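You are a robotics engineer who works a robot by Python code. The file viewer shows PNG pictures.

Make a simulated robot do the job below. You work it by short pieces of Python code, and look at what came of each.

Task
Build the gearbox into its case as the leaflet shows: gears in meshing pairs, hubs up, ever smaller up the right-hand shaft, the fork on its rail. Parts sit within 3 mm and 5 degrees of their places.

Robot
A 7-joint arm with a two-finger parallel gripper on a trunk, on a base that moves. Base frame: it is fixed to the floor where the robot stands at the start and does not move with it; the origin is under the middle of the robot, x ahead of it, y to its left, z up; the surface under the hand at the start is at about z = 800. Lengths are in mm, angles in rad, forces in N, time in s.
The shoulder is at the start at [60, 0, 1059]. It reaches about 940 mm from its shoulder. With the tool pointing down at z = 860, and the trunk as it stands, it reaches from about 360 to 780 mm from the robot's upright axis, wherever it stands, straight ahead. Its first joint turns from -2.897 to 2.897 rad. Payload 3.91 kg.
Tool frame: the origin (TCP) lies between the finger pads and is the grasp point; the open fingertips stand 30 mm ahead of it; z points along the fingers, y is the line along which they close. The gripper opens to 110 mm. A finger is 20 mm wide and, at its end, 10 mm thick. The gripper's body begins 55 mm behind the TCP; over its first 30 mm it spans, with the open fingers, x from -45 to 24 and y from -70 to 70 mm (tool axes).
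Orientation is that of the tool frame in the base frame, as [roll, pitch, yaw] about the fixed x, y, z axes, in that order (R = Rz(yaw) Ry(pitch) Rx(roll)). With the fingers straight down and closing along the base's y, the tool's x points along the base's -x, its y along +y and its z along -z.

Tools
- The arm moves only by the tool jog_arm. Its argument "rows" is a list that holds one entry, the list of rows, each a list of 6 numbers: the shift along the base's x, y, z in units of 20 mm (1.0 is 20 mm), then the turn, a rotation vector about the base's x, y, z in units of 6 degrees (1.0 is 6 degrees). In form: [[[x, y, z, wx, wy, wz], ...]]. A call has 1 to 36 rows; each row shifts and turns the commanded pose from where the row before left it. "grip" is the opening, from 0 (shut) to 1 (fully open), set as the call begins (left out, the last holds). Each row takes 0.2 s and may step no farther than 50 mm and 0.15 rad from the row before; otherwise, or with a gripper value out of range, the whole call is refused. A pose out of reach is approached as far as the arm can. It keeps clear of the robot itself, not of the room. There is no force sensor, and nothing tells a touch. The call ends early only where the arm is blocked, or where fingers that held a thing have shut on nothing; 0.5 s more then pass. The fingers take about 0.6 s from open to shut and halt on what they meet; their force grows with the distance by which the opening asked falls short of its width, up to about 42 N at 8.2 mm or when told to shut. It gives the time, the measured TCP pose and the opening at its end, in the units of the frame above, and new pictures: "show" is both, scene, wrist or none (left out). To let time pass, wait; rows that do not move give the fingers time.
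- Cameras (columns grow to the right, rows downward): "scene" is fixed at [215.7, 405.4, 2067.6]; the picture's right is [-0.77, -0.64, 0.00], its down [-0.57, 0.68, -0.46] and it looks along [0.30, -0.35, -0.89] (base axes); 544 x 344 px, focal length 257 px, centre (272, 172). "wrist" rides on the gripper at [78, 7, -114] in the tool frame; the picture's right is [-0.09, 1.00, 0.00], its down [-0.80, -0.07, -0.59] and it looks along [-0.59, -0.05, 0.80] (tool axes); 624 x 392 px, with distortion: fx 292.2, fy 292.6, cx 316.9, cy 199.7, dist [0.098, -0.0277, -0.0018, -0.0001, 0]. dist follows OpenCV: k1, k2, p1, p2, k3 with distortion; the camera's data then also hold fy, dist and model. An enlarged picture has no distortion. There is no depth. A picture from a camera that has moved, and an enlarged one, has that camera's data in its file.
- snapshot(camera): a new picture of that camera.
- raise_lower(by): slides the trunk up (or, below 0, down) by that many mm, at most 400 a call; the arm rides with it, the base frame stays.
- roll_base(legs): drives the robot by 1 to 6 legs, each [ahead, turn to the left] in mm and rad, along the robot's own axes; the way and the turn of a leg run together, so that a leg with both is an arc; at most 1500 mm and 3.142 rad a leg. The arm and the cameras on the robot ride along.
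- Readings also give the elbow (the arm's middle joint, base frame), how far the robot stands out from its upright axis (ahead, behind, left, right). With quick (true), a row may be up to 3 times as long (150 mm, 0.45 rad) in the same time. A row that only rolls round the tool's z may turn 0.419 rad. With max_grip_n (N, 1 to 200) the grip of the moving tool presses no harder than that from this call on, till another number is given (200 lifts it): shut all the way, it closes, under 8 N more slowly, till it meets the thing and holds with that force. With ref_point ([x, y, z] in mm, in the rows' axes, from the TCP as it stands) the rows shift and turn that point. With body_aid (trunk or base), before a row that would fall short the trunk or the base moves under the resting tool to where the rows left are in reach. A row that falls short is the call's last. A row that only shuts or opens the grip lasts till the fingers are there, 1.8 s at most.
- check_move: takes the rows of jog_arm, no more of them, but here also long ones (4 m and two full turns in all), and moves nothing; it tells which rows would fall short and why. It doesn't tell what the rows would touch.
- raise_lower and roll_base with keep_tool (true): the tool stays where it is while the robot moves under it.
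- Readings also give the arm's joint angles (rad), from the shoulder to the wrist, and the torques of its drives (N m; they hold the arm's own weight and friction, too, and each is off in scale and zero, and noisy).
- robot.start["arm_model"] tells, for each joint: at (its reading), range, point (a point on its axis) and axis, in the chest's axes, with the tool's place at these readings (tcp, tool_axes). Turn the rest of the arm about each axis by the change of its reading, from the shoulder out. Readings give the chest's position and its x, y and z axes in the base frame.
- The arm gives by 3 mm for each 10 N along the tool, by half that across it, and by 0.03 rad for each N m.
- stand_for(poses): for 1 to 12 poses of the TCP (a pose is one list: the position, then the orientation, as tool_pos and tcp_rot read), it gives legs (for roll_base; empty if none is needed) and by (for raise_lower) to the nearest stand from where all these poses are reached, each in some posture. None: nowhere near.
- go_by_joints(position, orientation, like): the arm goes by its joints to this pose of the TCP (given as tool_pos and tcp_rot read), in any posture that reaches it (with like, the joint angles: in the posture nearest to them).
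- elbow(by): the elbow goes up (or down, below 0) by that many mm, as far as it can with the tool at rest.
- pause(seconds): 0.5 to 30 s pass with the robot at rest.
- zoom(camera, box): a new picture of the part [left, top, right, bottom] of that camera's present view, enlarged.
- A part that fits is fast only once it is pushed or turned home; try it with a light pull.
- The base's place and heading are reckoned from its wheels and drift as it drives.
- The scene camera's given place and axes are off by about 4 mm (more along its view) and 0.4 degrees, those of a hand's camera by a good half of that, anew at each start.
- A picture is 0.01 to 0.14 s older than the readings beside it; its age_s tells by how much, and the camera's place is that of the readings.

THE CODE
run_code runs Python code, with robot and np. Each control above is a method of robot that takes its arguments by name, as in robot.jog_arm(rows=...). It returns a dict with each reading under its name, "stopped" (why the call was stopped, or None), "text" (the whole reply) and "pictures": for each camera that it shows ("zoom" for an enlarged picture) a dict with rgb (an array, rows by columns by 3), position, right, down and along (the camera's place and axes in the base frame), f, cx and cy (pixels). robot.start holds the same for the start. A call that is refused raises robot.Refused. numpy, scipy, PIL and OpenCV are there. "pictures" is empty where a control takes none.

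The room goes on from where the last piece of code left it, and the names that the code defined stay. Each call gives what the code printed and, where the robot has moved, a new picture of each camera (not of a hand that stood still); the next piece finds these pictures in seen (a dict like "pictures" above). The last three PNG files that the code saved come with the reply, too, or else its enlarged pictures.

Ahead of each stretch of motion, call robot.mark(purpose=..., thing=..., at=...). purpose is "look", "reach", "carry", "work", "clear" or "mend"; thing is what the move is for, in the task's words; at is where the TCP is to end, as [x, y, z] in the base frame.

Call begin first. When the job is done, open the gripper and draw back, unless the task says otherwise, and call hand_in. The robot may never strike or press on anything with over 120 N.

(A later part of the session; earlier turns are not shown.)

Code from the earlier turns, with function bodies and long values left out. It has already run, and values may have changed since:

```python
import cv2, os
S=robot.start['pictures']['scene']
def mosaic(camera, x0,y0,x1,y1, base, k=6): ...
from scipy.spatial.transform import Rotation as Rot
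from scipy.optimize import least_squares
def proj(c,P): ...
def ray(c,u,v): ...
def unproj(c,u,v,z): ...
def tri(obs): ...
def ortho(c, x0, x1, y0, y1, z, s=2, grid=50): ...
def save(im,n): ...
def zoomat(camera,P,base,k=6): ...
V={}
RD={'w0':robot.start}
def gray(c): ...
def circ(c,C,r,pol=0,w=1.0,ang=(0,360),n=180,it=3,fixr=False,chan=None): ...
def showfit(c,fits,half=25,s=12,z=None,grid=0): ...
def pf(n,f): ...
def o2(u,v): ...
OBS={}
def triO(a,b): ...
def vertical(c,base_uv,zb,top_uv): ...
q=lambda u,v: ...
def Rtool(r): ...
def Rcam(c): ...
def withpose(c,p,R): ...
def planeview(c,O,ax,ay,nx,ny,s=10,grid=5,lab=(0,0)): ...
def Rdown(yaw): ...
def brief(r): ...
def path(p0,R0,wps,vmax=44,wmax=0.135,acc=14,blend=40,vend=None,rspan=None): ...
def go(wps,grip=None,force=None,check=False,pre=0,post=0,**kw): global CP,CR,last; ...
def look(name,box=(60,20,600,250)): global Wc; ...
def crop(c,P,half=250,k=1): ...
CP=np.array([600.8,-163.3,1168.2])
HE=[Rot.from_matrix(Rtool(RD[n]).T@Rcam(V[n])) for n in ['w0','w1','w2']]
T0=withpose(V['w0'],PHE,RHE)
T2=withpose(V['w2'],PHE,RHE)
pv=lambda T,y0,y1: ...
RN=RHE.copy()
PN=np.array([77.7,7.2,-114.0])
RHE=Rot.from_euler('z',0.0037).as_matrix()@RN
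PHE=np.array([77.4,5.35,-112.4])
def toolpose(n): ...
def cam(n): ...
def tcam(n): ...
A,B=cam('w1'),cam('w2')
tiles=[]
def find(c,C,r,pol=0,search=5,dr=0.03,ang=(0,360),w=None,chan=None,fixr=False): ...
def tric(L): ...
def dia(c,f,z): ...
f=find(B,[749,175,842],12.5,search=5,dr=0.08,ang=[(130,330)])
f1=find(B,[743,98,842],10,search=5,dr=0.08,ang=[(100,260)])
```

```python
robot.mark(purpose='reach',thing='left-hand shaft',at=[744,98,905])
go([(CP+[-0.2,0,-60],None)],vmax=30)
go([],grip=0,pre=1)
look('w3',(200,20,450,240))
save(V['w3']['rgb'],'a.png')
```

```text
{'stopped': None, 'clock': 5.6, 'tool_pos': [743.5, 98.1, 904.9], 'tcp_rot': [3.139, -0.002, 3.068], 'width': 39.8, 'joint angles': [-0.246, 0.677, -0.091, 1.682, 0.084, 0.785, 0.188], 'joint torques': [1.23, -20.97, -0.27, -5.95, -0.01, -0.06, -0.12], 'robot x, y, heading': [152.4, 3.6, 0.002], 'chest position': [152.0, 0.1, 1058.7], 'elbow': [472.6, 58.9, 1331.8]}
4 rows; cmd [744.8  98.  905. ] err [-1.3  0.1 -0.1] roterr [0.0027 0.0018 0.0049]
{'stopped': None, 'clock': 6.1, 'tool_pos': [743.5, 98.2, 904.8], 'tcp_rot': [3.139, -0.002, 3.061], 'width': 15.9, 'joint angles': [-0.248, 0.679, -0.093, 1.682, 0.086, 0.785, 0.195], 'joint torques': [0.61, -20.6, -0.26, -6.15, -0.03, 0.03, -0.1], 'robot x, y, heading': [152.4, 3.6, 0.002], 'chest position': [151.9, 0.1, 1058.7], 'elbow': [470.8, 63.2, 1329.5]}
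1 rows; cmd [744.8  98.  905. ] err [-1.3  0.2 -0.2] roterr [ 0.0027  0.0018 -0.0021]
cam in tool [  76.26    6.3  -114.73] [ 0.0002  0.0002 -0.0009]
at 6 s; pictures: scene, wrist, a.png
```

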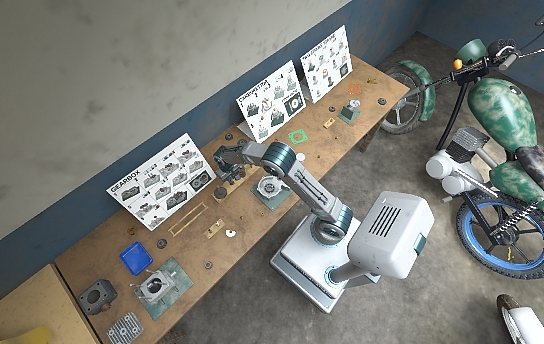

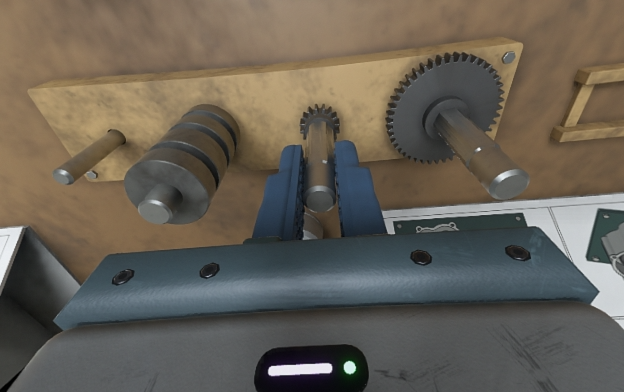

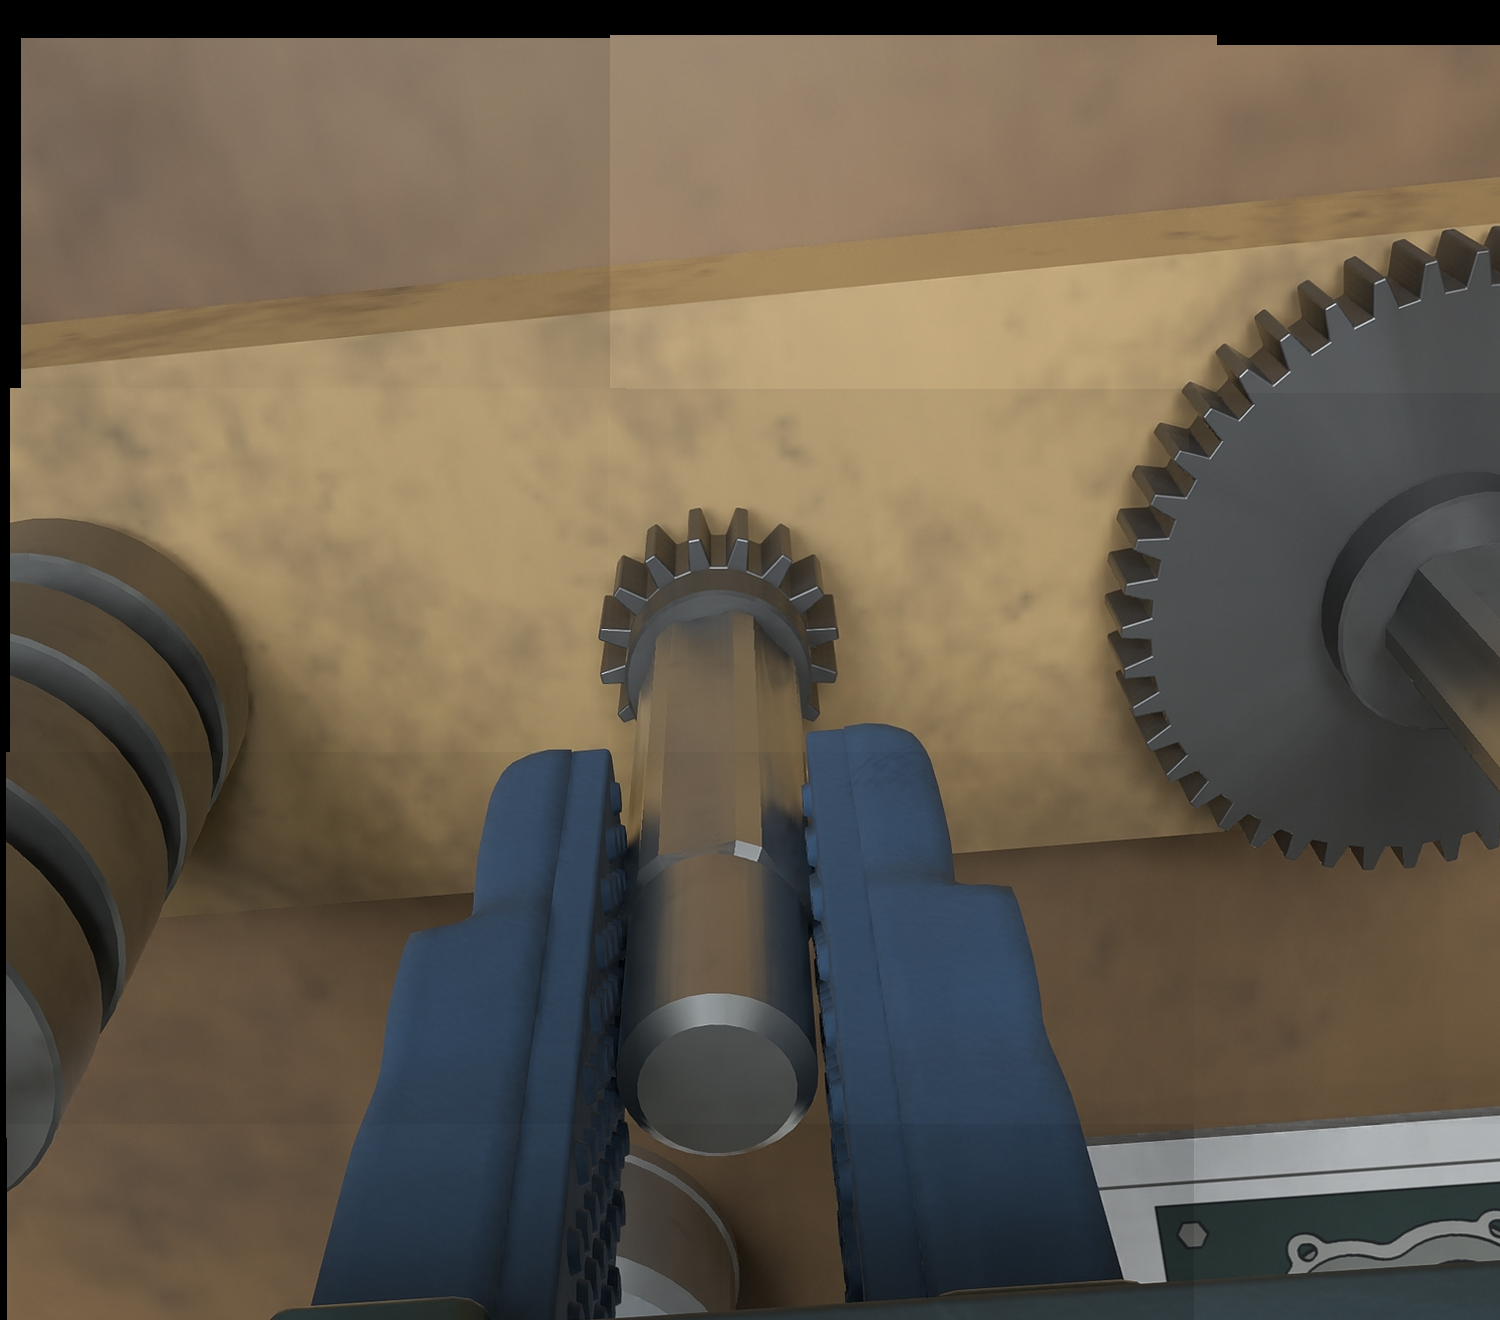

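```python
look('w3',(20,20,600,240))
C3=cam('w3')
for n,P,r in [('sh1',[743.7,97.9,914.8],5.88),('sh2',[750,175.2,914.8],5.88),('rail',[732.3,-43,876.3],3.5),('drum',[737.9,23,914],6)]:
    a=find(C3,P,r,search=3); b=find(B,P,r,search=2); X,e=tric([(C3,a),(B,b)]); print(n,X.round(2),e,dia(C3,a,X[2]),dia(B,b,X[2]),a['inl'])
Tc=tcam('w3'); f=find(Tc,[0,0,10],5.88,search=2); pf('top in hand',f)
f=find(Tc,[0,0,-63],9.65,search=1,ang=(100,260)); pf('hub in hand',f)
robot.mark(purpose='carry',thing='left-hand shaft',at=[567,-86,915])
go([(CP+[0,0,90],None),([567.5,-86,995],None),([567.5,-86,952],None)],blend=[45,35])
look('w4')
save(cv2.resize(V['w4']['rgb'],None,fx=0.6,fy=0.6,interpolation=cv2.INTER_AREA),'a.png')
```

```text
cam in tool [  76.26    6.3  -114.73] [ 0.0002  0.0002 -0.0009]
sh1 [743.49  97.46 915.17] [0.28, 0.28] 11.691955367319034 11.733447401188135 0.9940828402366864
sh2 [749.37 174.84 915.94] [0.31, 0.31] 11.610788685984232 11.658517672091262 0.9476744186046512
rail [733.06 -44.43 874.72] [0.26, 0.26] 7.072253137797016 7.040090818395371 0.9029850746268657
drum [738.39  22.85 913.29] [0.29, 0.29] 12.094318292511899 12.040983816942186 0.9702380952380952
top in hand [-0.71 -0.48 10.  ] d=11.70 med=0.015 inl=0.99
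hub in hand [ -0.25   0.15 -63.  ] d=19.26 med=0.014 inl=1.00
{'stopped': None, 'clock': 9.0, 'tool_pos': [567.7, -87.3, 953.0], 'tcp_rot': [3.139, -0.002, 3.061], 'width': 15.9, 'joint angles': [0.063, 0.25, -0.197, 2.267, 0.086, 0.634, -0.241], 'joint torques': [0.94, -12.5, -0.16, -5.34, -0.02, -0.07, -0.15], 'robot x, y, heading': [152.4, 3.6, 0.002], 'chest position': [151.9, 0.1, 1058.7], 'elbow': [341.1, -14.9, 1418.3]}
12 rows; cmd [567.5 -86.  952. ] err [ 0.2 -1.3  1. ] roterr [ 0.0027  0.0018 -0.0021]
cam in tool [  78.35    6.12 -112.73] [-0.0004  0.0011 -0.0027]
at 9 s; pictures: scene, wrist, a.png
```

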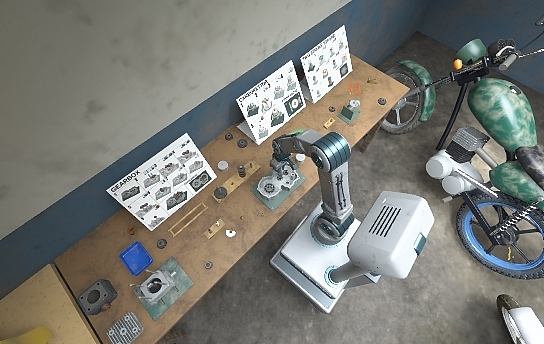

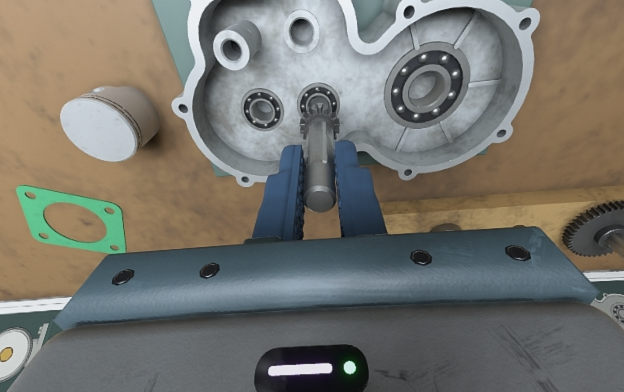

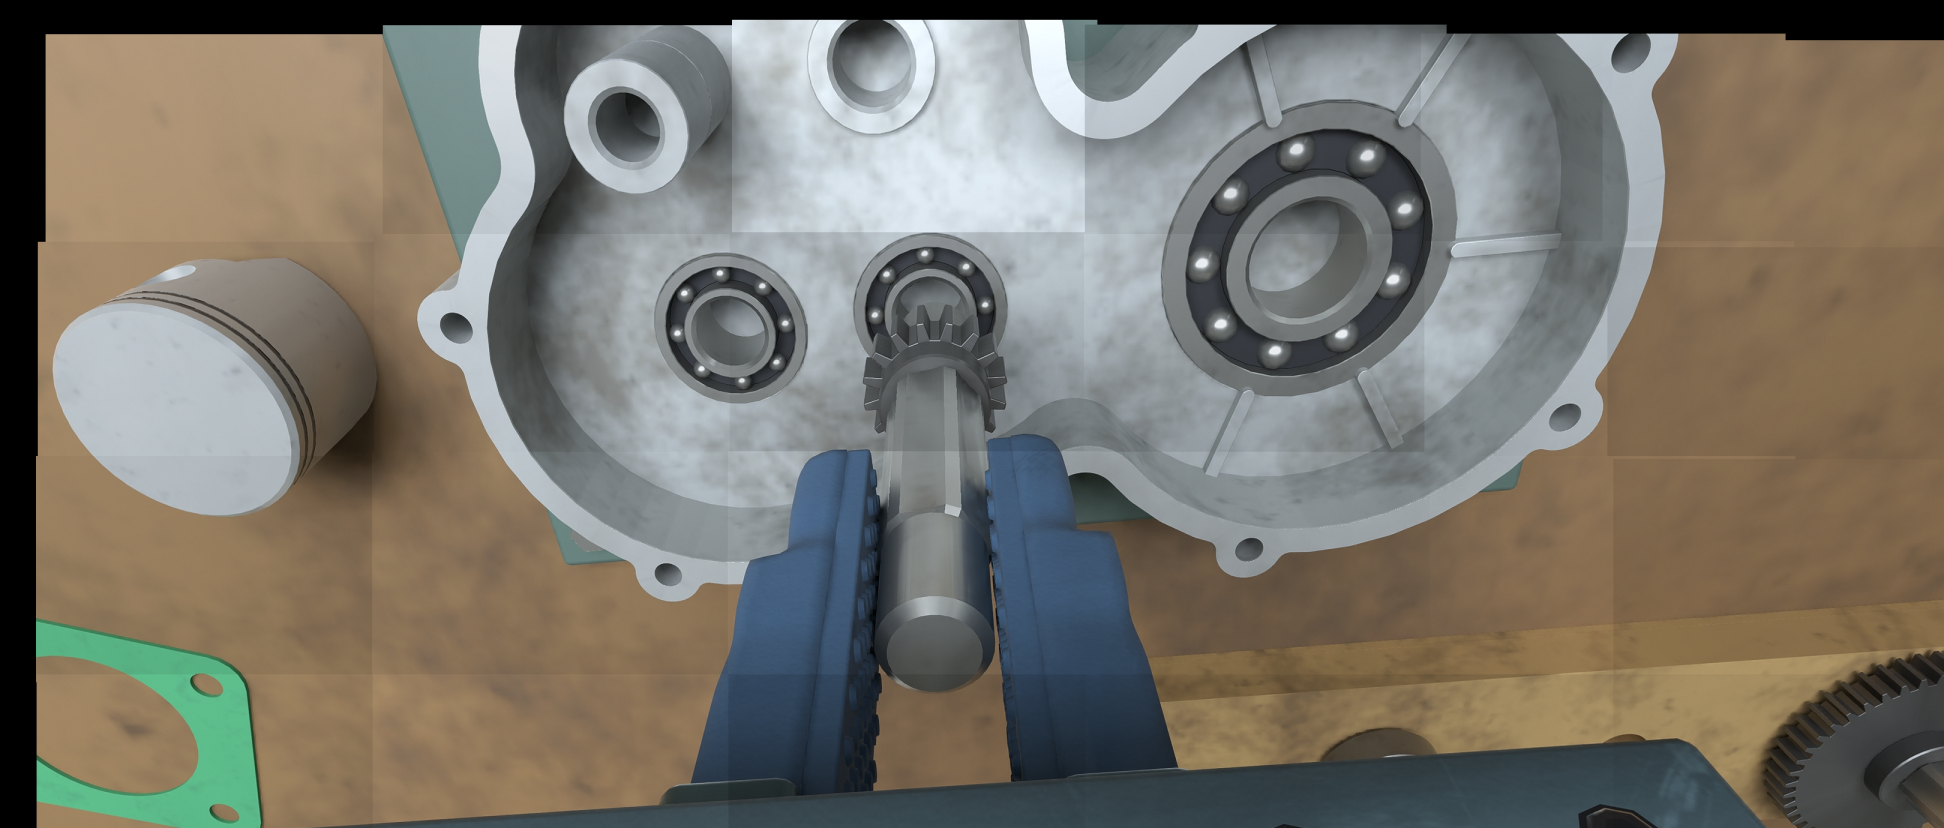

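```python
look('w4',(60,0,600,250))
LM=dict(bL=([568,-86,835],14.45),bR=([564.5,-131,835],14.45),h1=([489,-69,861],3.15),h2=([487.3,-139,861],3.15),h3=([546.4,-178.5,861],3.15),h4=([610,-155.3,861],3.15),h5=([608.3,-84.6,861],3.15),h6=([625.8,-22.4,861],3.15),h7=([604,43,861],3.15),h8=([535.6,41.5,861],3.15),h9=([516.4,-24.2,861],3.15),big=([570.7,-4.3,835],25.9),
        boss=([514.6,-127,880],10),dr=([518,-89.3,835],12.6),sh2=([749.8,175,915],5.85),rail=([732.6,-43.5,876],3.5),drum=([738.3,23,913.5],6),sp=([748,-272,813],11))
LM={k:[np.array(v[0],float),v[1]] for k,v in LM.items()}
POL=dict(boss=-1,dr=0,sh2=0,rail=0,drum=0,sp=0)
def inview(c,P,r):
    for d in [(r,0,0),(-r,0,0),(0,r,0),(0,-r,0)]:
        Q=np.array(P)+d
        if (Q-c['position'])@c['along']<20: return False
        u,v=proj(c,Q)
        if not(0<u<c['rgb'].shape[1]-1 and 0<v<c['rgb'].shape[0]-1) or c['rgb'][int(v),int(u)].max()==0: return False
    return True
OB={}
def detect(n,c,names,search=4,dr=0.04,minsc=0.45,mininl=0.75,quiet=False):
    out=[]
    for k in names:
        P,r=LM[k]; OB.pop((n,k),None)
        if not inview(c,P,r): continue
        try: f=find(c,P,r,POL.get(k,1),search=search,dr=dr)
        except Exception as e: continue
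        ok=f['score']>minsc and f['inl']>mininl
        if ok: OB[(n,k)]=(proj(c,f['C']),f['r']/np.linalg.norm(f['C']-c['position']))
        out.append('%s%s(%.2f,%.2f d%.2f s%.2f i%.2f)'%('' if ok else 'x',k,*(f['C']-P)[:2],2*f['r'],f['score'],f['inl']))
    if not quiet: print(n,' '.join(out))
CASE=['bL','bR','h1','h2','h3','h4','h5','h6','h7','h8','h9','big','boss','dr']
for n in ['w0','w1','w4']: detect(n,cam(n),CASE+['sh2','rail','drum'],search=5,minsc=0.3)
for n in ['w2','w3']: detect(n,cam(n),['sh2','rail','drum'],minsc=0.2)
detect('s1',V['s1'],CASE,search=6)
```

```text
cam in tool [  78.35    6.12 -112.73] [-0.0004  0.0011 -0.0027]
w0 bL(-0.53,-2.01 d28.82 s0.77 i1.00) bR(-0.79,-1.70 d28.82 s0.77 i0.99) h1(-0.49,-2.01 d6.27 s0.85 i1.00) h2(-0.65,-1.91 d6.26 s0.86 i1.00) h3(-1.48,-1.46 d6.24 s0.83 i1.00) h4(-2.17,-1.57 d6.27 s0.80 i0.99) h5(-1.45,-2.01 d6.23 s0.82 i1.00) h6(-1.12,-2.28 d6.24 s0.82 i0.98) xh7(-4.83,-3.61 d6.27 s0.15 i0.70) h8(-0.32,-2.18 d6.27 s0.83 i1.00) h9(-0.49,-2.08 d6.25 s0.85 i1.00) big(-0.30,-1.91 d51.65 s0.66 i1.00) boss(-0.49,-1.65 d19.72 s0.70 i0.98) dr(-0.42,-1.38 d24.59 s0.57 i0.96) xsh2(-2.66,1.37 d11.85 s0.12 i0.59) rail(0.92,0.45 d7.11 s0.40 i0.91) xdrum(-3.12,-3.97 d12.38 s0.02 i0.55)
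w1 h4(0.13,-1.99 d6.28 s0.86 i1.00) h5(0.75,-2.49 d6.25 s0.87 i1.00) h6(0.98,-2.94 d6.27 s0.85 i1.00) h7(1.67,-3.51 d6.27 s0.84 i1.00) sh2(2.13,0.06 d11.73 s0.35 i0.95) rail(1.57,-0.13 d7.01 s0.37 i0.98) xdrum(0.31,0.53 d12.34 s0.12 i0.58)
w4 bL(0.24,-2.14 d28.77 s0.53 i0.93) bR(0.10,-1.51 d28.67 s0.81 i0.95) h3(-0.21,-0.60 d6.22 s0.85 i1.00) h4(-1.63,-0.74 d6.21 s0.81 i1.00) xh5(-3.85,-0.07 d6.31 s0.19 i0.51) h6(-1.15,-2.60 d6.22 s0.78 i0.99) h7(-0.39,-3.56 d6.24 s0.79 i1.00) h8(0.19,-3.27 d6.24 s0.85 i1.00) h9(0.43,-2.73 d6.24 s0.89 i1.00) big(0.10,-2.51 d51.46 s0.80 i0.96) boss(0.64,-1.83 d19.54 s0.80 i0.83) dr(0.46,-1.85 d24.42 s0.77 i1.00)
w2 sh2(0.24,-0.01 d11.73 s0.33 i0.99) rail(-0.19,-0.07 d7.00 s0.40 i0.93) drum(-0.22,-0.23 d12.03 s0.44 i0.99)
w3 sh2(0.12,0.68 d11.72 s0.39 i0.95) rail(0.11,0.54 d7.01 s0.37 i0.90) drum(0.17,0.21 d12.07 s0.47 i0.97)
s1 bL(5.67,-1.13 d28.94 s0.79 i0.97) bR(5.41,-0.94 d28.94 s0.78 i0.98) h1(5.40,-0.49 d5.93 s0.87 i1.00) h2(5.23,-0.66 d6.01 s0.88 i1.00) h3(4.76,-0.44 d6.01 s0.87 i1.00) h4(4.33,-0.49 d6.03 s0.87 i1.00) h5(4.96,-0.70 d6.11 s0.88 i1.00) h6(5.26,-0.83 d6.00 s0.86 i1.00) h7(5.86,-1.01 d6.12 s0.86 i1.00) h8(5.57,-0.29 d6.04 s0.87 i1.00) h9(5.36,-0.39 d5.95 s0.89 i1.00) big(5.76,-0.83 d51.86 s0.83 i0.99) boss(5.38,-1.06 d19.87 s0.82 i0.96) dr(5.34,-1.29 d24.44 s0.59 i0.94)
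at 9 s; pictures: 326_zoom.png, 327_zoom.png, 328_zoom.png
```

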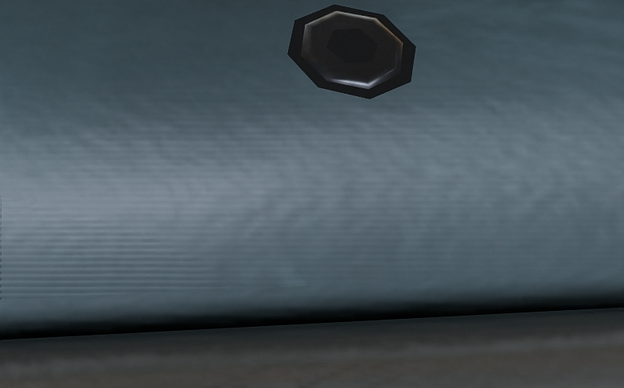

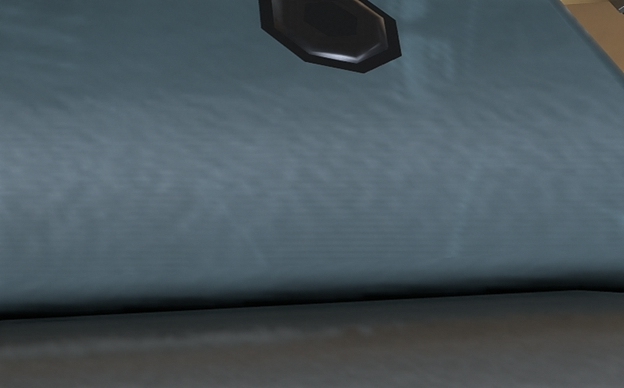

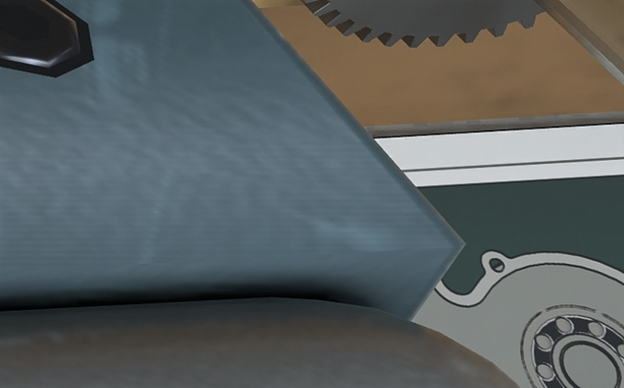

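```python
STAND=dict(w0=0,w1=1,w2=1,w3=1,w4=1)
CAM={}
def bundle(views,verbose=True):
    global PHE2,RHE2
    names=[k for k in LM if sum((n,k) in OB for n in views)>=2]
    init={n:(cam(n) if n[0]=='w' else V[n]) for n in views}
    R0={n:Rcam(init[n]) for n in views}; tp={n:toolpose(n) for n in views if n[0]=='w'}
    stands=sorted({STAND[n] for n in views if n[0]=='w'})
    nv,nl=len(views),len(names)
    def unpack(x):
        cs={n:withpose(V[n],init[n]['position']+x[6*i:6*i+3],Rot.from_rotvec(x[6*i+3:6*i+6]/1000).as_matrix()@R0[n]) for i,n in enumerate(views)}
        L={k:LM[k][0]+x[6*nv+3*j:6*nv+3*j+3] for j,k in enumerate(names)}
        he=x[6*nv+3*nl:6*nv+3*nl+6]; so=x[6*nv+3*nl+6:].reshape(-1,3)
        return cs,L,he,so
    def res(x):
        cs,L,he,so=unpack(x); r=[]
        for n in views:
            for k in names:
                if (n,k) in OB: r+=list((proj(cs[n],L[k])-OB[(n,k)][0])/0.3)
        Rh=Rot.from_rotvec(he[3:]/1000).as_matrix()@RHE; ph=PHE+he[:3]
        for i,n in enumerate(views):
            if n[0]=='w':
                p,R=tp[n]; s=so[stands.index(STAND[n])]; Rs=Rot.from_euler('z',s[2]/1000).as_matrix(); o=np.array([560,-100,0])
                p=Rs@(p-o)+o+[s[0],s[1],0]; R=Rs@R
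                Rt=Rcam(cs[n])@Rh.T; pt=cs[n]['position']-Rt@ph
                r+=list((pt-p)/0.5)+list(Rot.from_matrix(Rt@R.T).as_rotvec()/0.0015)
            else: r+=list(x[6*i:6*i+3]/6)+list(x[6*i+3:6*i+6]/7)
        r+=list(he[:3]/0.4)+list(he[3:]/2.5)
        for s,v in zip(stands,so): r+=list(v/(0.01 if s==1 else 5))
        hs=[L[k][2] for k in names if k[0]=='h' and k[1].isdigit()]; r+=list((np.array(hs)-np.mean(hs))/0.03); r.append((L['bL'][2]-L['bR'][2])/0.03)
        return np.array(r)
    s=least_squares(res,np.zeros(6*nv+3*nl+6+3*len(stands)),loss='soft_l1',f_scale=2)
    cs,L,he,so=unpack(s.x)
    print('cost',s.cost,'he',he.round(2),'stands',so.round(2))
    for k in names:
        ds=[2*OB[(n,k)][1]*np.linalg.norm(L[k]-cs[n]['position']) for n in views if (n,k) in OB and n[0]=='w']
        if verbose: print(k,L[k].round(2),np.round(ds,2),[round(float(np.linalg.norm(proj(cs[n],L[k])-OB[(n,k)][0])),2) for n in views if (n,k) in OB])
        LM[k]=[L[k],float(np.median(ds))/2]
    for i,n in enumerate(views): print(n,s.x[6*i:6*i+6].round(2))
    CAM.update(cs); PHE2=PHE+he[:3]; RHE2=Rot.from_rotvec(he[3:]/1000).as_matrix()@RHE
    print('spacing',np.linalg.norm(L['bL']-L['bR']))
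bundle(['w0','w1','w2','w3','w4','s1'])
C4=CAM['w4']
ft=find(C4,[567,-87,962.5],5.86,search=3); pf('top',ft)
fh=find(C4,[567,-87,889.5],9.65,search=2,ang=(100,260)); pf('hub',fh)
def bysize(c,f,d): return c['position']+(f['C']-c['position'])*d/(2*f['r'])
print(bysize(C4,ft,2*LM['sh2'][1]),bysize(C4,fh,19.5),bysize(C4,fh,20))
C2=CAM['w2']; ft2=find(C2,[744,98,915],5.86,search=3); fh2=find(C2,[744,98,842],9.65,search=2,ang=(100,260))
print('in rack',bysize(C2,ft2,2*LM['sh2'][1]),bysize(C2,fh2,19.5),bysize(C2,fh2,20))
sz=zoomat('scene',[567,-87,860],S)
save(np.hstack([showfit(C4,[fh],30,15)[:900],cv2.resize(sz['rgb'][22:322,120:420],None,fx=3,fy=3,interpolation=cv2.INTER_CUBIC)]),'a.png')
```

```text
cost 6.215735047196639 he [-0.01  0.02 -0.    1.31  1.55 -1.39] stands [[ 1.36 -0.44  2.25]
 [-0.    0.   -0.  ]]
bL [568.65 -88.51 832.47] [28.94 29.06] [0.22, 0.1, 0.03]
bR [ 565.02 -133.37  832.47] [28.94 28.98] [0.01, 0.01, 0.04]
h1 [489.54 -71.51 857.88] [6.31] [0.02, 0.08]
h2 [ 487.96 -141.83  857.88] [6.3] [0.01, 0.06]
h3 [ 546.71 -180.91  857.88] [6.28 6.31] [0.04, 0.02, 0.07]
h4 [ 609.79 -157.43  857.88] [6.3  6.32 6.31] [0.14, 0.01, 0.08, 0.1]
h5 [608.5  -86.75 857.88] [6.27 6.3 ] [0.17, 0.13, 0.03]
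h6 [626.12 -24.51 857.88] [6.27 6.32 6.3 ] [0.06, 0.12, 0.12, 0.02]
h7 [604.71  40.73 857.88] [6.32 6.32] [0.09, 0.06, 0.04]
h8 [536.04  39.56 857.88] [6.3  6.32] [0.13, 0.04, 0.07]
h9 [516.85 -26.43 857.88] [6.29 6.33] [0.15, 0.05, 0.07]
big [571.17  -6.41 832.49] [51.84 51.94] [0.08, 0.03, 0.04]
boss [ 515.15 -129.49  878.24] [19.78 19.72] [0.14, 0.07, 0.08]
dr [518.24 -91.51 833.49] [24.65 24.57] [0.14, 0.08, 0.39]
sh2 [750.23 175.59 914.2 ] [11.74 11.78 11.78] [0.01, 0.01, 0.01]
rail [732.7  -43.49 876.03] [7.09 7.   7.   7.01] [0.11, 0.09, 0.02, 0.01]
drum [737.98  23.32 914.16] [11.99 11.99] [0.0, 0.0]
w0 [ 1.6  -0.85 -0.15 -1.51  2.28  3.82]
w1 [-0.17 -0.06  0.15 -0.83  1.91  2.93]
w2 [ 0.18  0.31  0.14 -1.13  1.39  2.11]
w3 [ 0.1  -0.41 -0.02 -1.16  1.76  0.83]
w4 [-0.07  0.23 -0.08 -2.1   1.35  0.03]
s1 [-1.7  -1.67 -0.07 -0.29  4.13  2.98]
spacing 45.0092528421043
top [566.15 -88.19 962.5 ] d=11.63 med=0.015 inl=1.00
hub [566.5  -87.63 889.5 ] d=19.21 med=0.007 inl=1.00
[567.13007774 -88.33997963 961.16930299] [567.62773632 -87.7982189  886.87942426] [569.59825247 -88.09250101 882.31558763]
in rack [743.84800741  97.98372023 914.51141599] [744.58787668  97.91173092 839.68326114] [746.56314693  97.62838801 833.57382743]
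at 9 s; pictures: a.png
```

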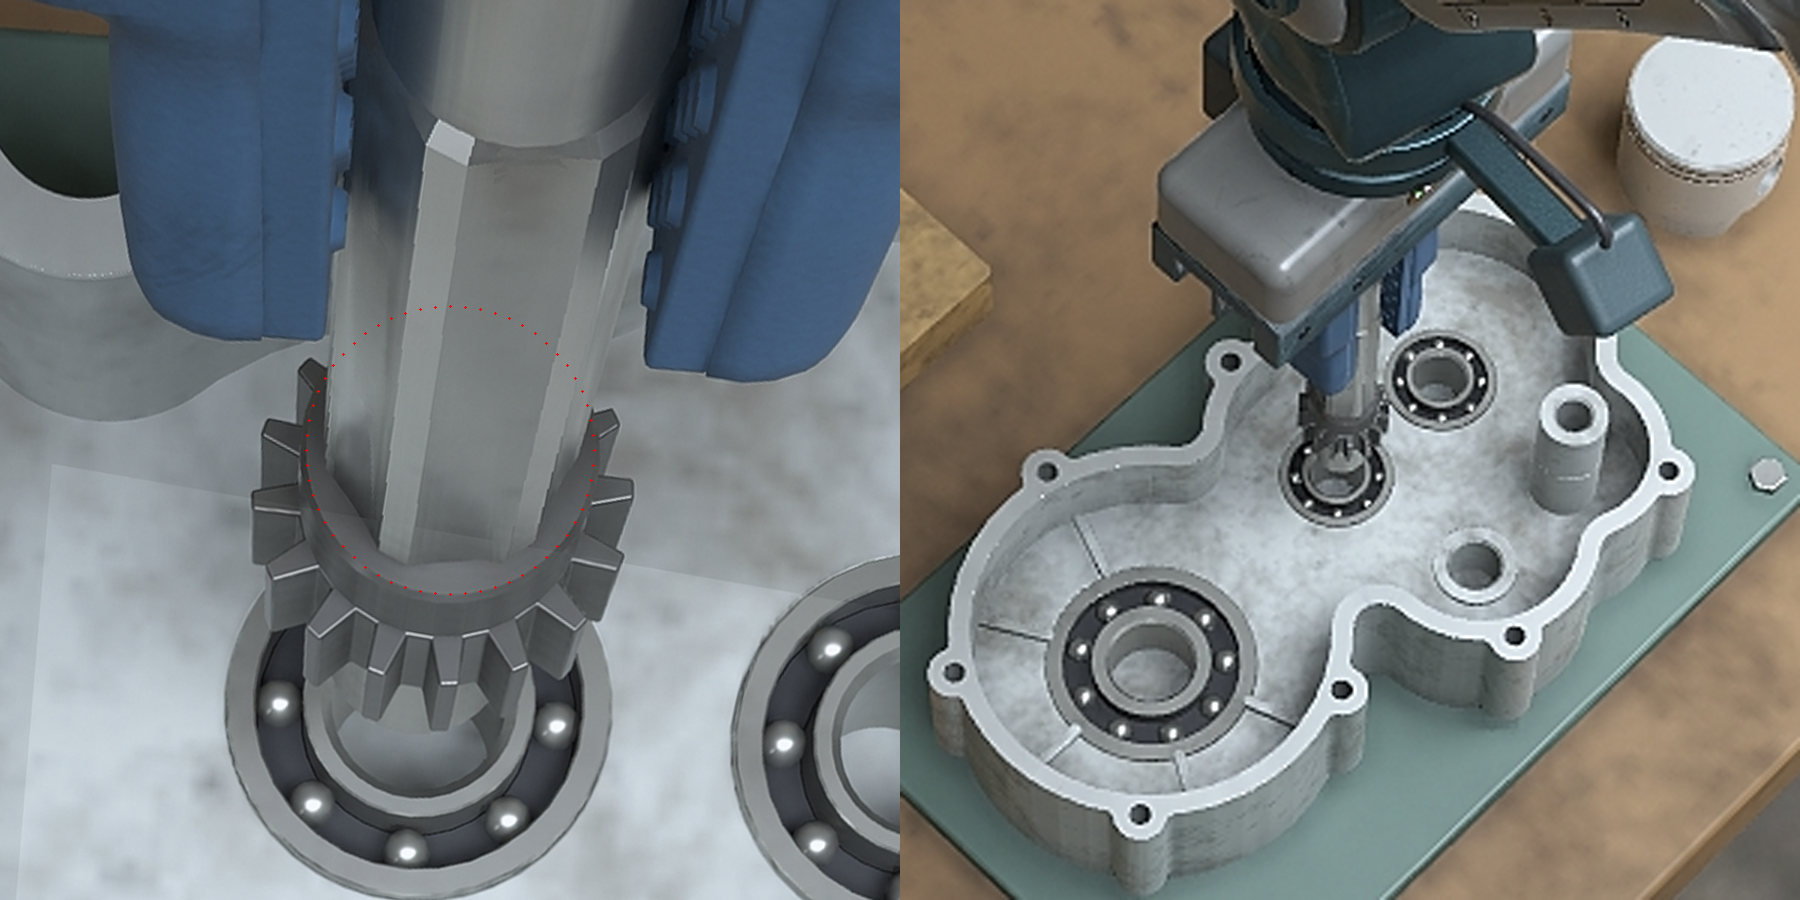

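```python
PHE,RHE=PHE2,RHE2
SC=dict(position=CAM['s1']['position'].copy(),R=Rcam(CAM['s1']))
def scene(P): return withpose(zoomat('scene',P,S),SC['position'],SC['R'])
OFF=np.zeros(3)  # world minus odometry for the present stand: x,y,yaw
def camw(n):
    c=cam(n); Rs=Rot.from_euler('z',OFF[2]).as_matrix(); o=np.array([560,-100,0])
    return withpose(c,Rs@(c['position']-o)+o+[OFF[0],OFF[1],0],Rs@Rcam(c))
def locate(n,names=None,search=3):
    names=names or CASE
    c=camw(n); R0=Rcam(c); p0=c['position']
    for it in range(2):
        detect(n,c,names,search=search if it==0 else 0.8,minsc=0.4,quiet=(it==0))
        ks=[k for k in names if (n,k) in OB]
        mk=lambda x:withpose(V[n],p0+x[:3],Rot.from_rotvec(x[3:]/1000).as_matrix()@R0)
        def res(x):
            cc=mk(x); return np.r_[np.concatenate([(proj(cc,LM[k][0])-OB[(n,k)][0])/0.4 for k in ks]),x[:2]/(search/3),x[2]/0.7,x[3:5]/2,x[5]/search]
        s=least_squares(res,np.zeros(6),loss='soft_l1',f_scale=2); c=mk(s.x)
    CAM[n]=c; Rt=Rcam(c)@RHE.T; pt=c['position']-Rt@PHE
    print('pose corr',s.x.round(2),'res px',{k:round(float(np.linalg.norm(proj(c,LM[k][0])-OB[(n,k)][0])),1) for k in ks},'\nTCP',pt.round(2),'tool z',Rt[:,2].round(4))
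    return c
robot.mark(purpose='carry',thing='left-hand shaft',at=[569,-88,913])
go([(CP+[1.9,-0.95,-10],None),(CP+[1.9,-0.95,-39.5],None)],vmax=8,blend=3)
look('w5',(130,0,560,230)); C5=locate('w5')
ft=find(C5,[568.6,-88.5,922],5.88,search=3); print('top',bysize(C5,ft,11.77))
fh=find(C5,[568.6,-88.5,849.5],9.65,search=2,ang=(100,260)); print('hub',bysize(C5,fh,19.3))
save(crop(C5,[568,-88,860],500)['rgb'],'a.png')
```

```text
{'stopped': None, 'clock': 10.6, 'tool_pos': [568.3, -86.9, 914.9], 'tcp_rot': [3.139, 0.0, 3.061], 'width': 15.9, 'joint angles': [0.084, 0.342, -0.176, 2.286, 0.12, 0.524, -0.274], 'joint torques': [0.33, -10.57, -0.47, -3.66, -0.15, -0.13, -0.04], 'robot x, y, heading': [152.4, 3.6, 0.002], 'chest position': [152.4, -0.5, 1060.1], 'elbow': [372.1, -19.9, 1406.1]}
6 rows; cmd [569.4  -86.95 912.5 ] err [-1.1   0.05  2.4 ] roterr [ 0.0026 -0.0002 -0.0021]
cam in tool [  76.14    6.38 -113.28] [-0.0008 -0.0004  0.0004]
w5 bL(0.11,-0.03 d29.28 s0.52 i0.86) bR(-0.02,0.01 d28.96 s0.79 i0.92) h3(-0.01,0.02 d6.34 s0.85 i1.00) h4(-0.01,0.01 d6.31 s0.81 i1.00) xh5(0.79,0.08 d6.49 s0.16 i0.53) h6(-0.01,-0.01 d6.32 s0.80 i0.99) h7(-0.02,0.00 d6.32 s0.77 i1.00) h9(-0.00,0.02 d6.32 s0.88 i1.00) big(0.02,-0.01 d51.92 s0.80 i0.93) boss(-0.00,-0.02 d19.73 s0.80 i0.79) dr(-0.01,0.01 d24.58 s0.77 i1.00)
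pose corr [ 0.06 -0.75  0.4  -1.38  0.64 -0.72] res px {'bL': 0.9, 'bR': 0.1, 'h3': 0.2, 'h4': 0.1, 'h6': 0.1, 'h7': 0.2, 'h9': 0.2, 'big': 0.2, 'boss': 0.2, 'dr': 0.1} 
TCP [568.98 -88.39 914.89] tool z [-0.001  0.001 -1.   ]
top [568.79324943 -88.7654776  924.03089332]
hub [564.96753002 -87.92364133 853.5039784 ]
at 11 s; pictures: scene, wrist, a.png
```

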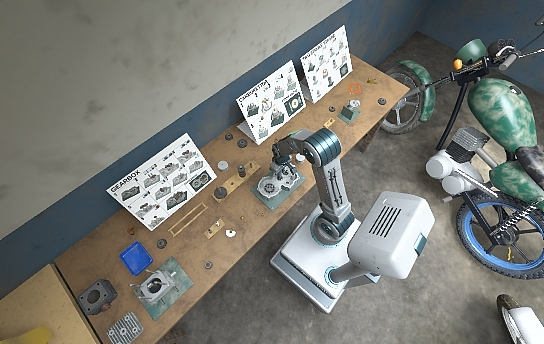

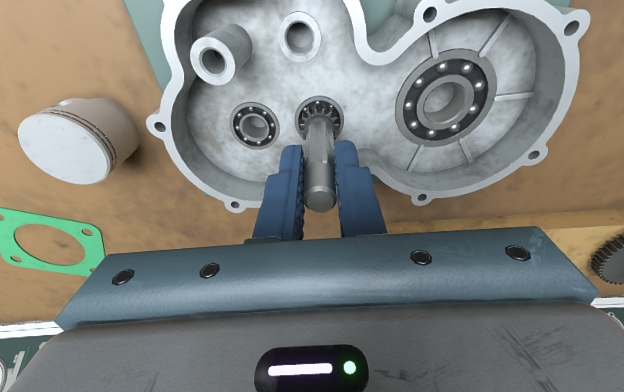

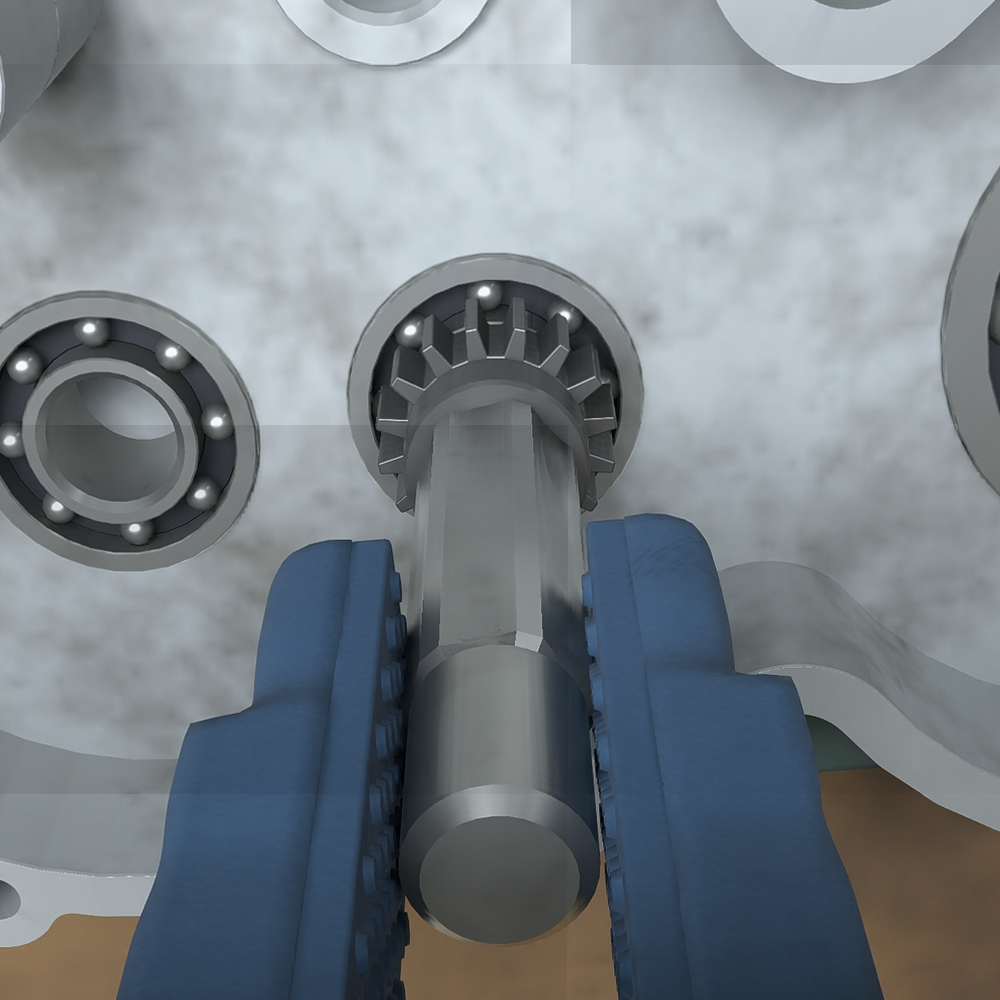

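```python
cc=crop(C5,[568,-88,860],500)
def oncyl(c,u,v,C,r):
    d=ray(c,u,v); o=c['position'][:2]-np.array(C[:2]); a=d[:2]@d[:2]; b=o@d[:2]; t=(-b-np.sqrt(b*b-a*(o@o-r*r)))/a; return c['position']+t*d
ax=[568.5,-88.3]
for r in (13.0,13.25,13.5): print(r,'tooth bottom',oncyl(cc,473,299,ax,r).round(2),'tooth top',oncyl(cc,472,329,ax,r).round(2))
for z in (844,845,846): print(z,np.linalg.norm(unproj(cc,378,426,z)-unproj(cc,614,420,z)))
print('hub bottom',oncyl(cc,497,358,ax,10).round(2),'hub top',oncyl(cc,497,381,ax,10).round(2))
for r,pol in [(10.2,-1),(8.7,0),(7.8,0),(17.2,1)]:
    a=find(C5,[565,-133.4,833.3],r,pol,search=1,dr=0.04); b=find(CAM['w0'],[565,-133.4,833.3],r,pol,search=1); pf('bR',a); print('  ',tric([(C5,a),(CAM['w0'],b)]))
A=CAM['w1']; B=CAM['w2']
c1=crop(A,[750,135,860],380,2); c1o=crop(V['w1'],[750,135,860],380,2); c1=withpose(c1o,A['position'],Rcam(A))
print('rack corner',tri([(c1,1353,386),(B,1469/0.6,71/0.6)]))
save(ortho(C5,540,595,-160,-65,833.3,s=16,grid=5),'a.png')
```

```text
13.0 tooth bottom [555.51 -88.75 834.15] tooth top [555.51 -88.82 843.71]
13.25 tooth bottom [555.26 -88.7  834.92] tooth top [555.26 -88.77 844.44]
13.5 tooth bottom [555.   -88.65 835.69] tooth top [555.01 -88.72 845.17]
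844 25.8334570033943
845 25.692579147613976
846 25.55170129183361
hub bottom [558.64 -86.66 844.9 ] hub top [558.63 -86.71 851.53]
bR [ 565.09 -133.43  833.3 ] d=20.40 med=0.021 inl=0.95
   (array([ 564.96911804, -133.33910468,  833.61181386]), [0.0, 0.0])
bR [ 565.21 -133.53  833.3 ] d=17.38 med=0.006 inl=1.00
   (array([ 565.00730727, -133.36675017,  833.86175907]), [0.01, 0.01])
bR [ 564.82 -133.23  833.3 ] d=15.29 med=0.007 inl=0.99
   (array([ 564.42251619, -132.98033102,  834.04291305]), [0.11, 0.11])
bR [ 564.5  -132.96  833.3 ] d=34.28 med=0.037 inl=0.86
   (array([ 565.00477978, -133.36382187,  831.90226673]), [0.02, 0.02])
rack corner (array([720.70660725, 219.42521905, 821.58816437]), [0.01, 0.01])
at 11 s; pictures: a.png
```

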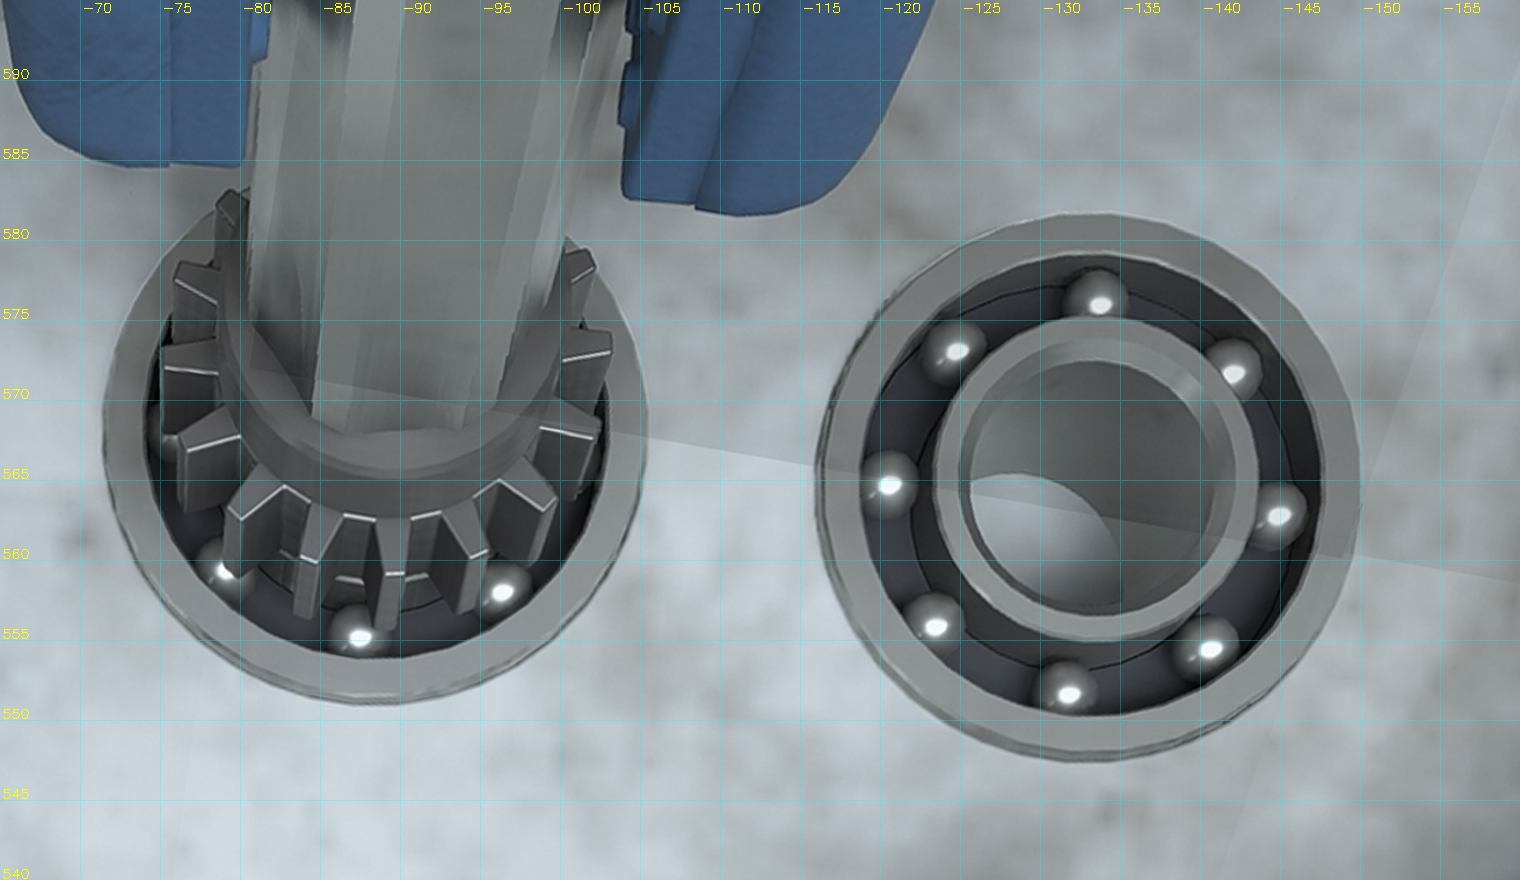

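```python
robot.mark(purpose='work',thing='left-hand shaft',at=[569,-88,915])
go([(CP+[0,0,-3],None)],vmax=4)
go([(CP+[0,0,7.5],None)],vmax=5)
look('w6',(130,0,560,230)); C6=locate('w6')
ft=find(C6,[568.6,-88.5,925],5.88,search=3); print('top',bysize(C6,ft,11.77))
save(crop(C6,[568,-88,860],400)['rgb'],'a.png')
```

```text
{'stopped': None, 'clock': 11.0, 'tool_pos': [568.2, -86.8, 914.9], 'tcp_rot': [3.141, 0.001, 3.058], 'width': 15.9, 'joint angles': [0.084, 0.342, -0.176, 2.285, 0.12, 0.522, -0.274], 'joint torques': [1.52, -7.49, 0.08, -2.06, -0.01, -0.37, -0.12], 'robot x, y, heading': [152.4, 3.6, 0.002], 'chest position': [151.9, -0.3, 1060.2], 'elbow': [372.1, -19.9, 1406.1]}
1 rows; cmd [569.4  -86.95 909.5 ] err [-1.2   0.15  5.4 ] roterr [ 0.0005 -0.001  -0.0051]
{'stopped': None, 'clock': 11.9, 'tool_pos': [568.5, -88.4, 917.3], 'tcp_rot': [3.141, -0.001, 3.058], 'width': 15.9, 'joint angles': [0.084, 0.335, -0.178, 2.285, 0.119, 0.532, -0.272], 'joint torques': [0.58, -14.14, -0.54, -5.33, -0.09, -0.03, -0.01], 'robot x, y, heading': [152.4, 3.6, 0.002], 'chest position': [152.8, -0.6, 1059.8], 'elbow': [369.8, -21.2, 1404.5]}
2 rows; cmd [569.4  -86.95 917.  ] err [-0.9  -1.45  0.3 ] roterr [ 0.0007  0.0009 -0.0051]
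cam in tool [  77.86    7.   -113.02] [-0.0023 -0.001  -0.0018]
w6 bL(0.11,-0.03 d29.27 s0.50 i0.86) bR(-0.02,0.01 d28.96 s0.80 i0.91) h3(-0.01,0.02 d6.35 s0.85 i1.00) h4(-0.00,0.01 d6.32 s0.82 i1.00) xh5(-0.40,0.40 d6.03 s0.14 i0.51) h6(-0.01,-0.01 d6.32 s0.79 i0.99) h7(-0.03,-0.01 d6.32 s0.77 i1.00) h8(-0.01,-0.00 d6.32 s0.83 i1.00) h9(-0.00,0.02 d6.31 s0.88 i1.00) big(0.02,-0.02 d51.91 s0.80 i0.91) boss(-0.00,-0.02 d19.74 s0.80 i0.83) dr(-0.01,0.01 d24.58 s0.74 i1.00)
pose corr [ 0.78 -0.21  0.13  0.77  0.63  1.25] res px {'bL': 0.9, 'bR': 0.1, 'h3': 0.2, 'h4': 0.0, 'h6': 0.1, 'h7': 0.2, 'h8': 0.1, 'h9': 0.3, 'big': 0.3, 'boss': 0.2, 'dr': 0.2} 
TCP [569.11 -88.5  916.87] tool z [-0.0018  0.0019 -1.    ]
top [568.98510479 -88.81305353 925.97861627]
at 12 s; pictures: scene, wrist, a.png
```

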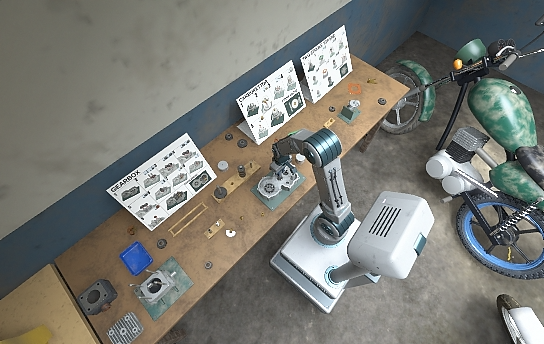

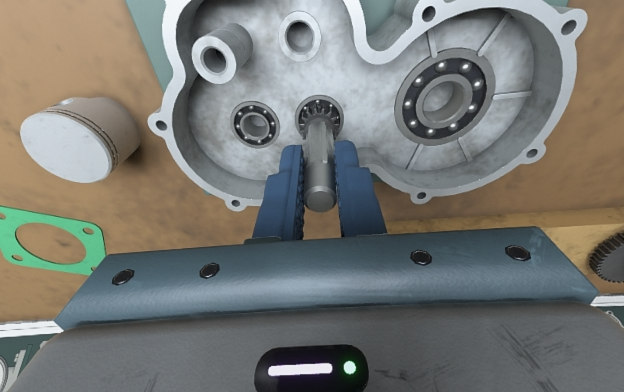

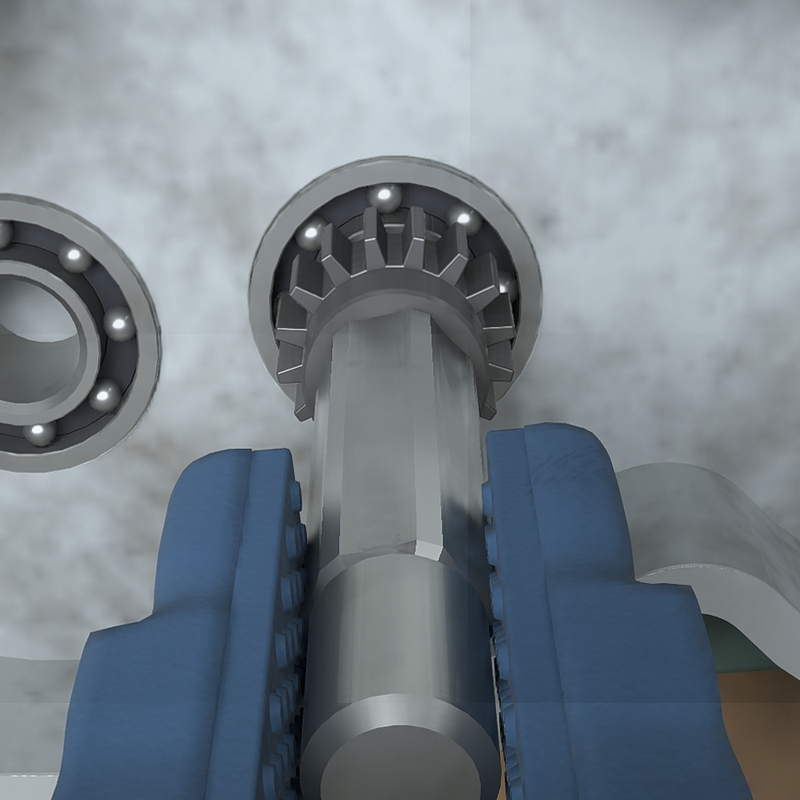

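```python
robot.mark(purpose='work',thing='left-hand shaft',at=[569,-88,915])
go([(CP+[-0.3,0.1,-12],None)],vmax=4)
look('w7',(130,0,560,230)); C7=locate('w7')
ft=find(C7,[568.6,-88.5,924],5.88,search=3); print('top',bysize(C7,ft,11.77))
save(crop(C7,[568,-88,860],300)['rgb'],'a.png')
```

```text
{'stopped': None, 'clock': 12.9, 'tool_pos': [569.8, -88.8, 913.7], 'tcp_rot': [3.14, 0.001, 3.061], 'width': 16.2, 'joint angles': [0.087, 0.349, -0.173, 2.286, 0.124, 0.513, -0.278], 'joint torques': [0.72, -7.15, 0.11, -1.34, -0.09, -0.33, -0.03], 'robot x, y, heading': [152.4, 3.6, 0.002], 'chest position': [150.8, -0.4, 1058.2], 'elbow': [375.9, -19.4, 1404.5]}
4 rows; cmd [569.1  -86.85 905.  ] err [ 0.7  -1.95  8.7 ] roterr [ 0.0015 -0.0011 -0.0021]
cam in tool [  78.73    8.66 -112.07] [-0.0011 -0.0029 -0.0003]
w7 bL(0.12,-0.02 d29.29 s0.52 i0.90) bR(-0.02,0.00 d28.96 s0.79 i0.93) h3(-0.00,0.02 d6.33 s0.85 i1.00) h4(-0.01,0.02 d6.31 s0.80 i0.99) xh5(0.02,0.31 d6.14 s0.14 i0.40) h6(-0.02,-0.01 d6.32 s0.79 i0.99) h7(-0.03,-0.01 d6.32 s0.77 i1.00) h9(-0.00,0.02 d6.31 s0.89 i1.00) big(0.02,-0.01 d51.90 s0.80 i0.93) boss(-0.01,-0.02 d19.74 s0.80 i0.79) dr(-0.01,0.00 d24.59 s0.76 i1.00)
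pose corr [-0.17 -0.3  -0.2  -0.35  0.44 -0.76] res px {'bL': 1.0, 'bR': 0.1, 'h3': 0.2, 'h4': 0.1, 'h6': 0.1, 'h7': 0.2, 'h9': 0.3, 'big': 0.3, 'boss': 0.3, 'dr': 0.1} 
TCP [569.15 -88.48 912.53] tool z [ 0.0014  0.001  -1.    ]
top [568.81061612 -88.74485673 923.99784639]
at 13 s; pictures: scene, wrist, a.png
```

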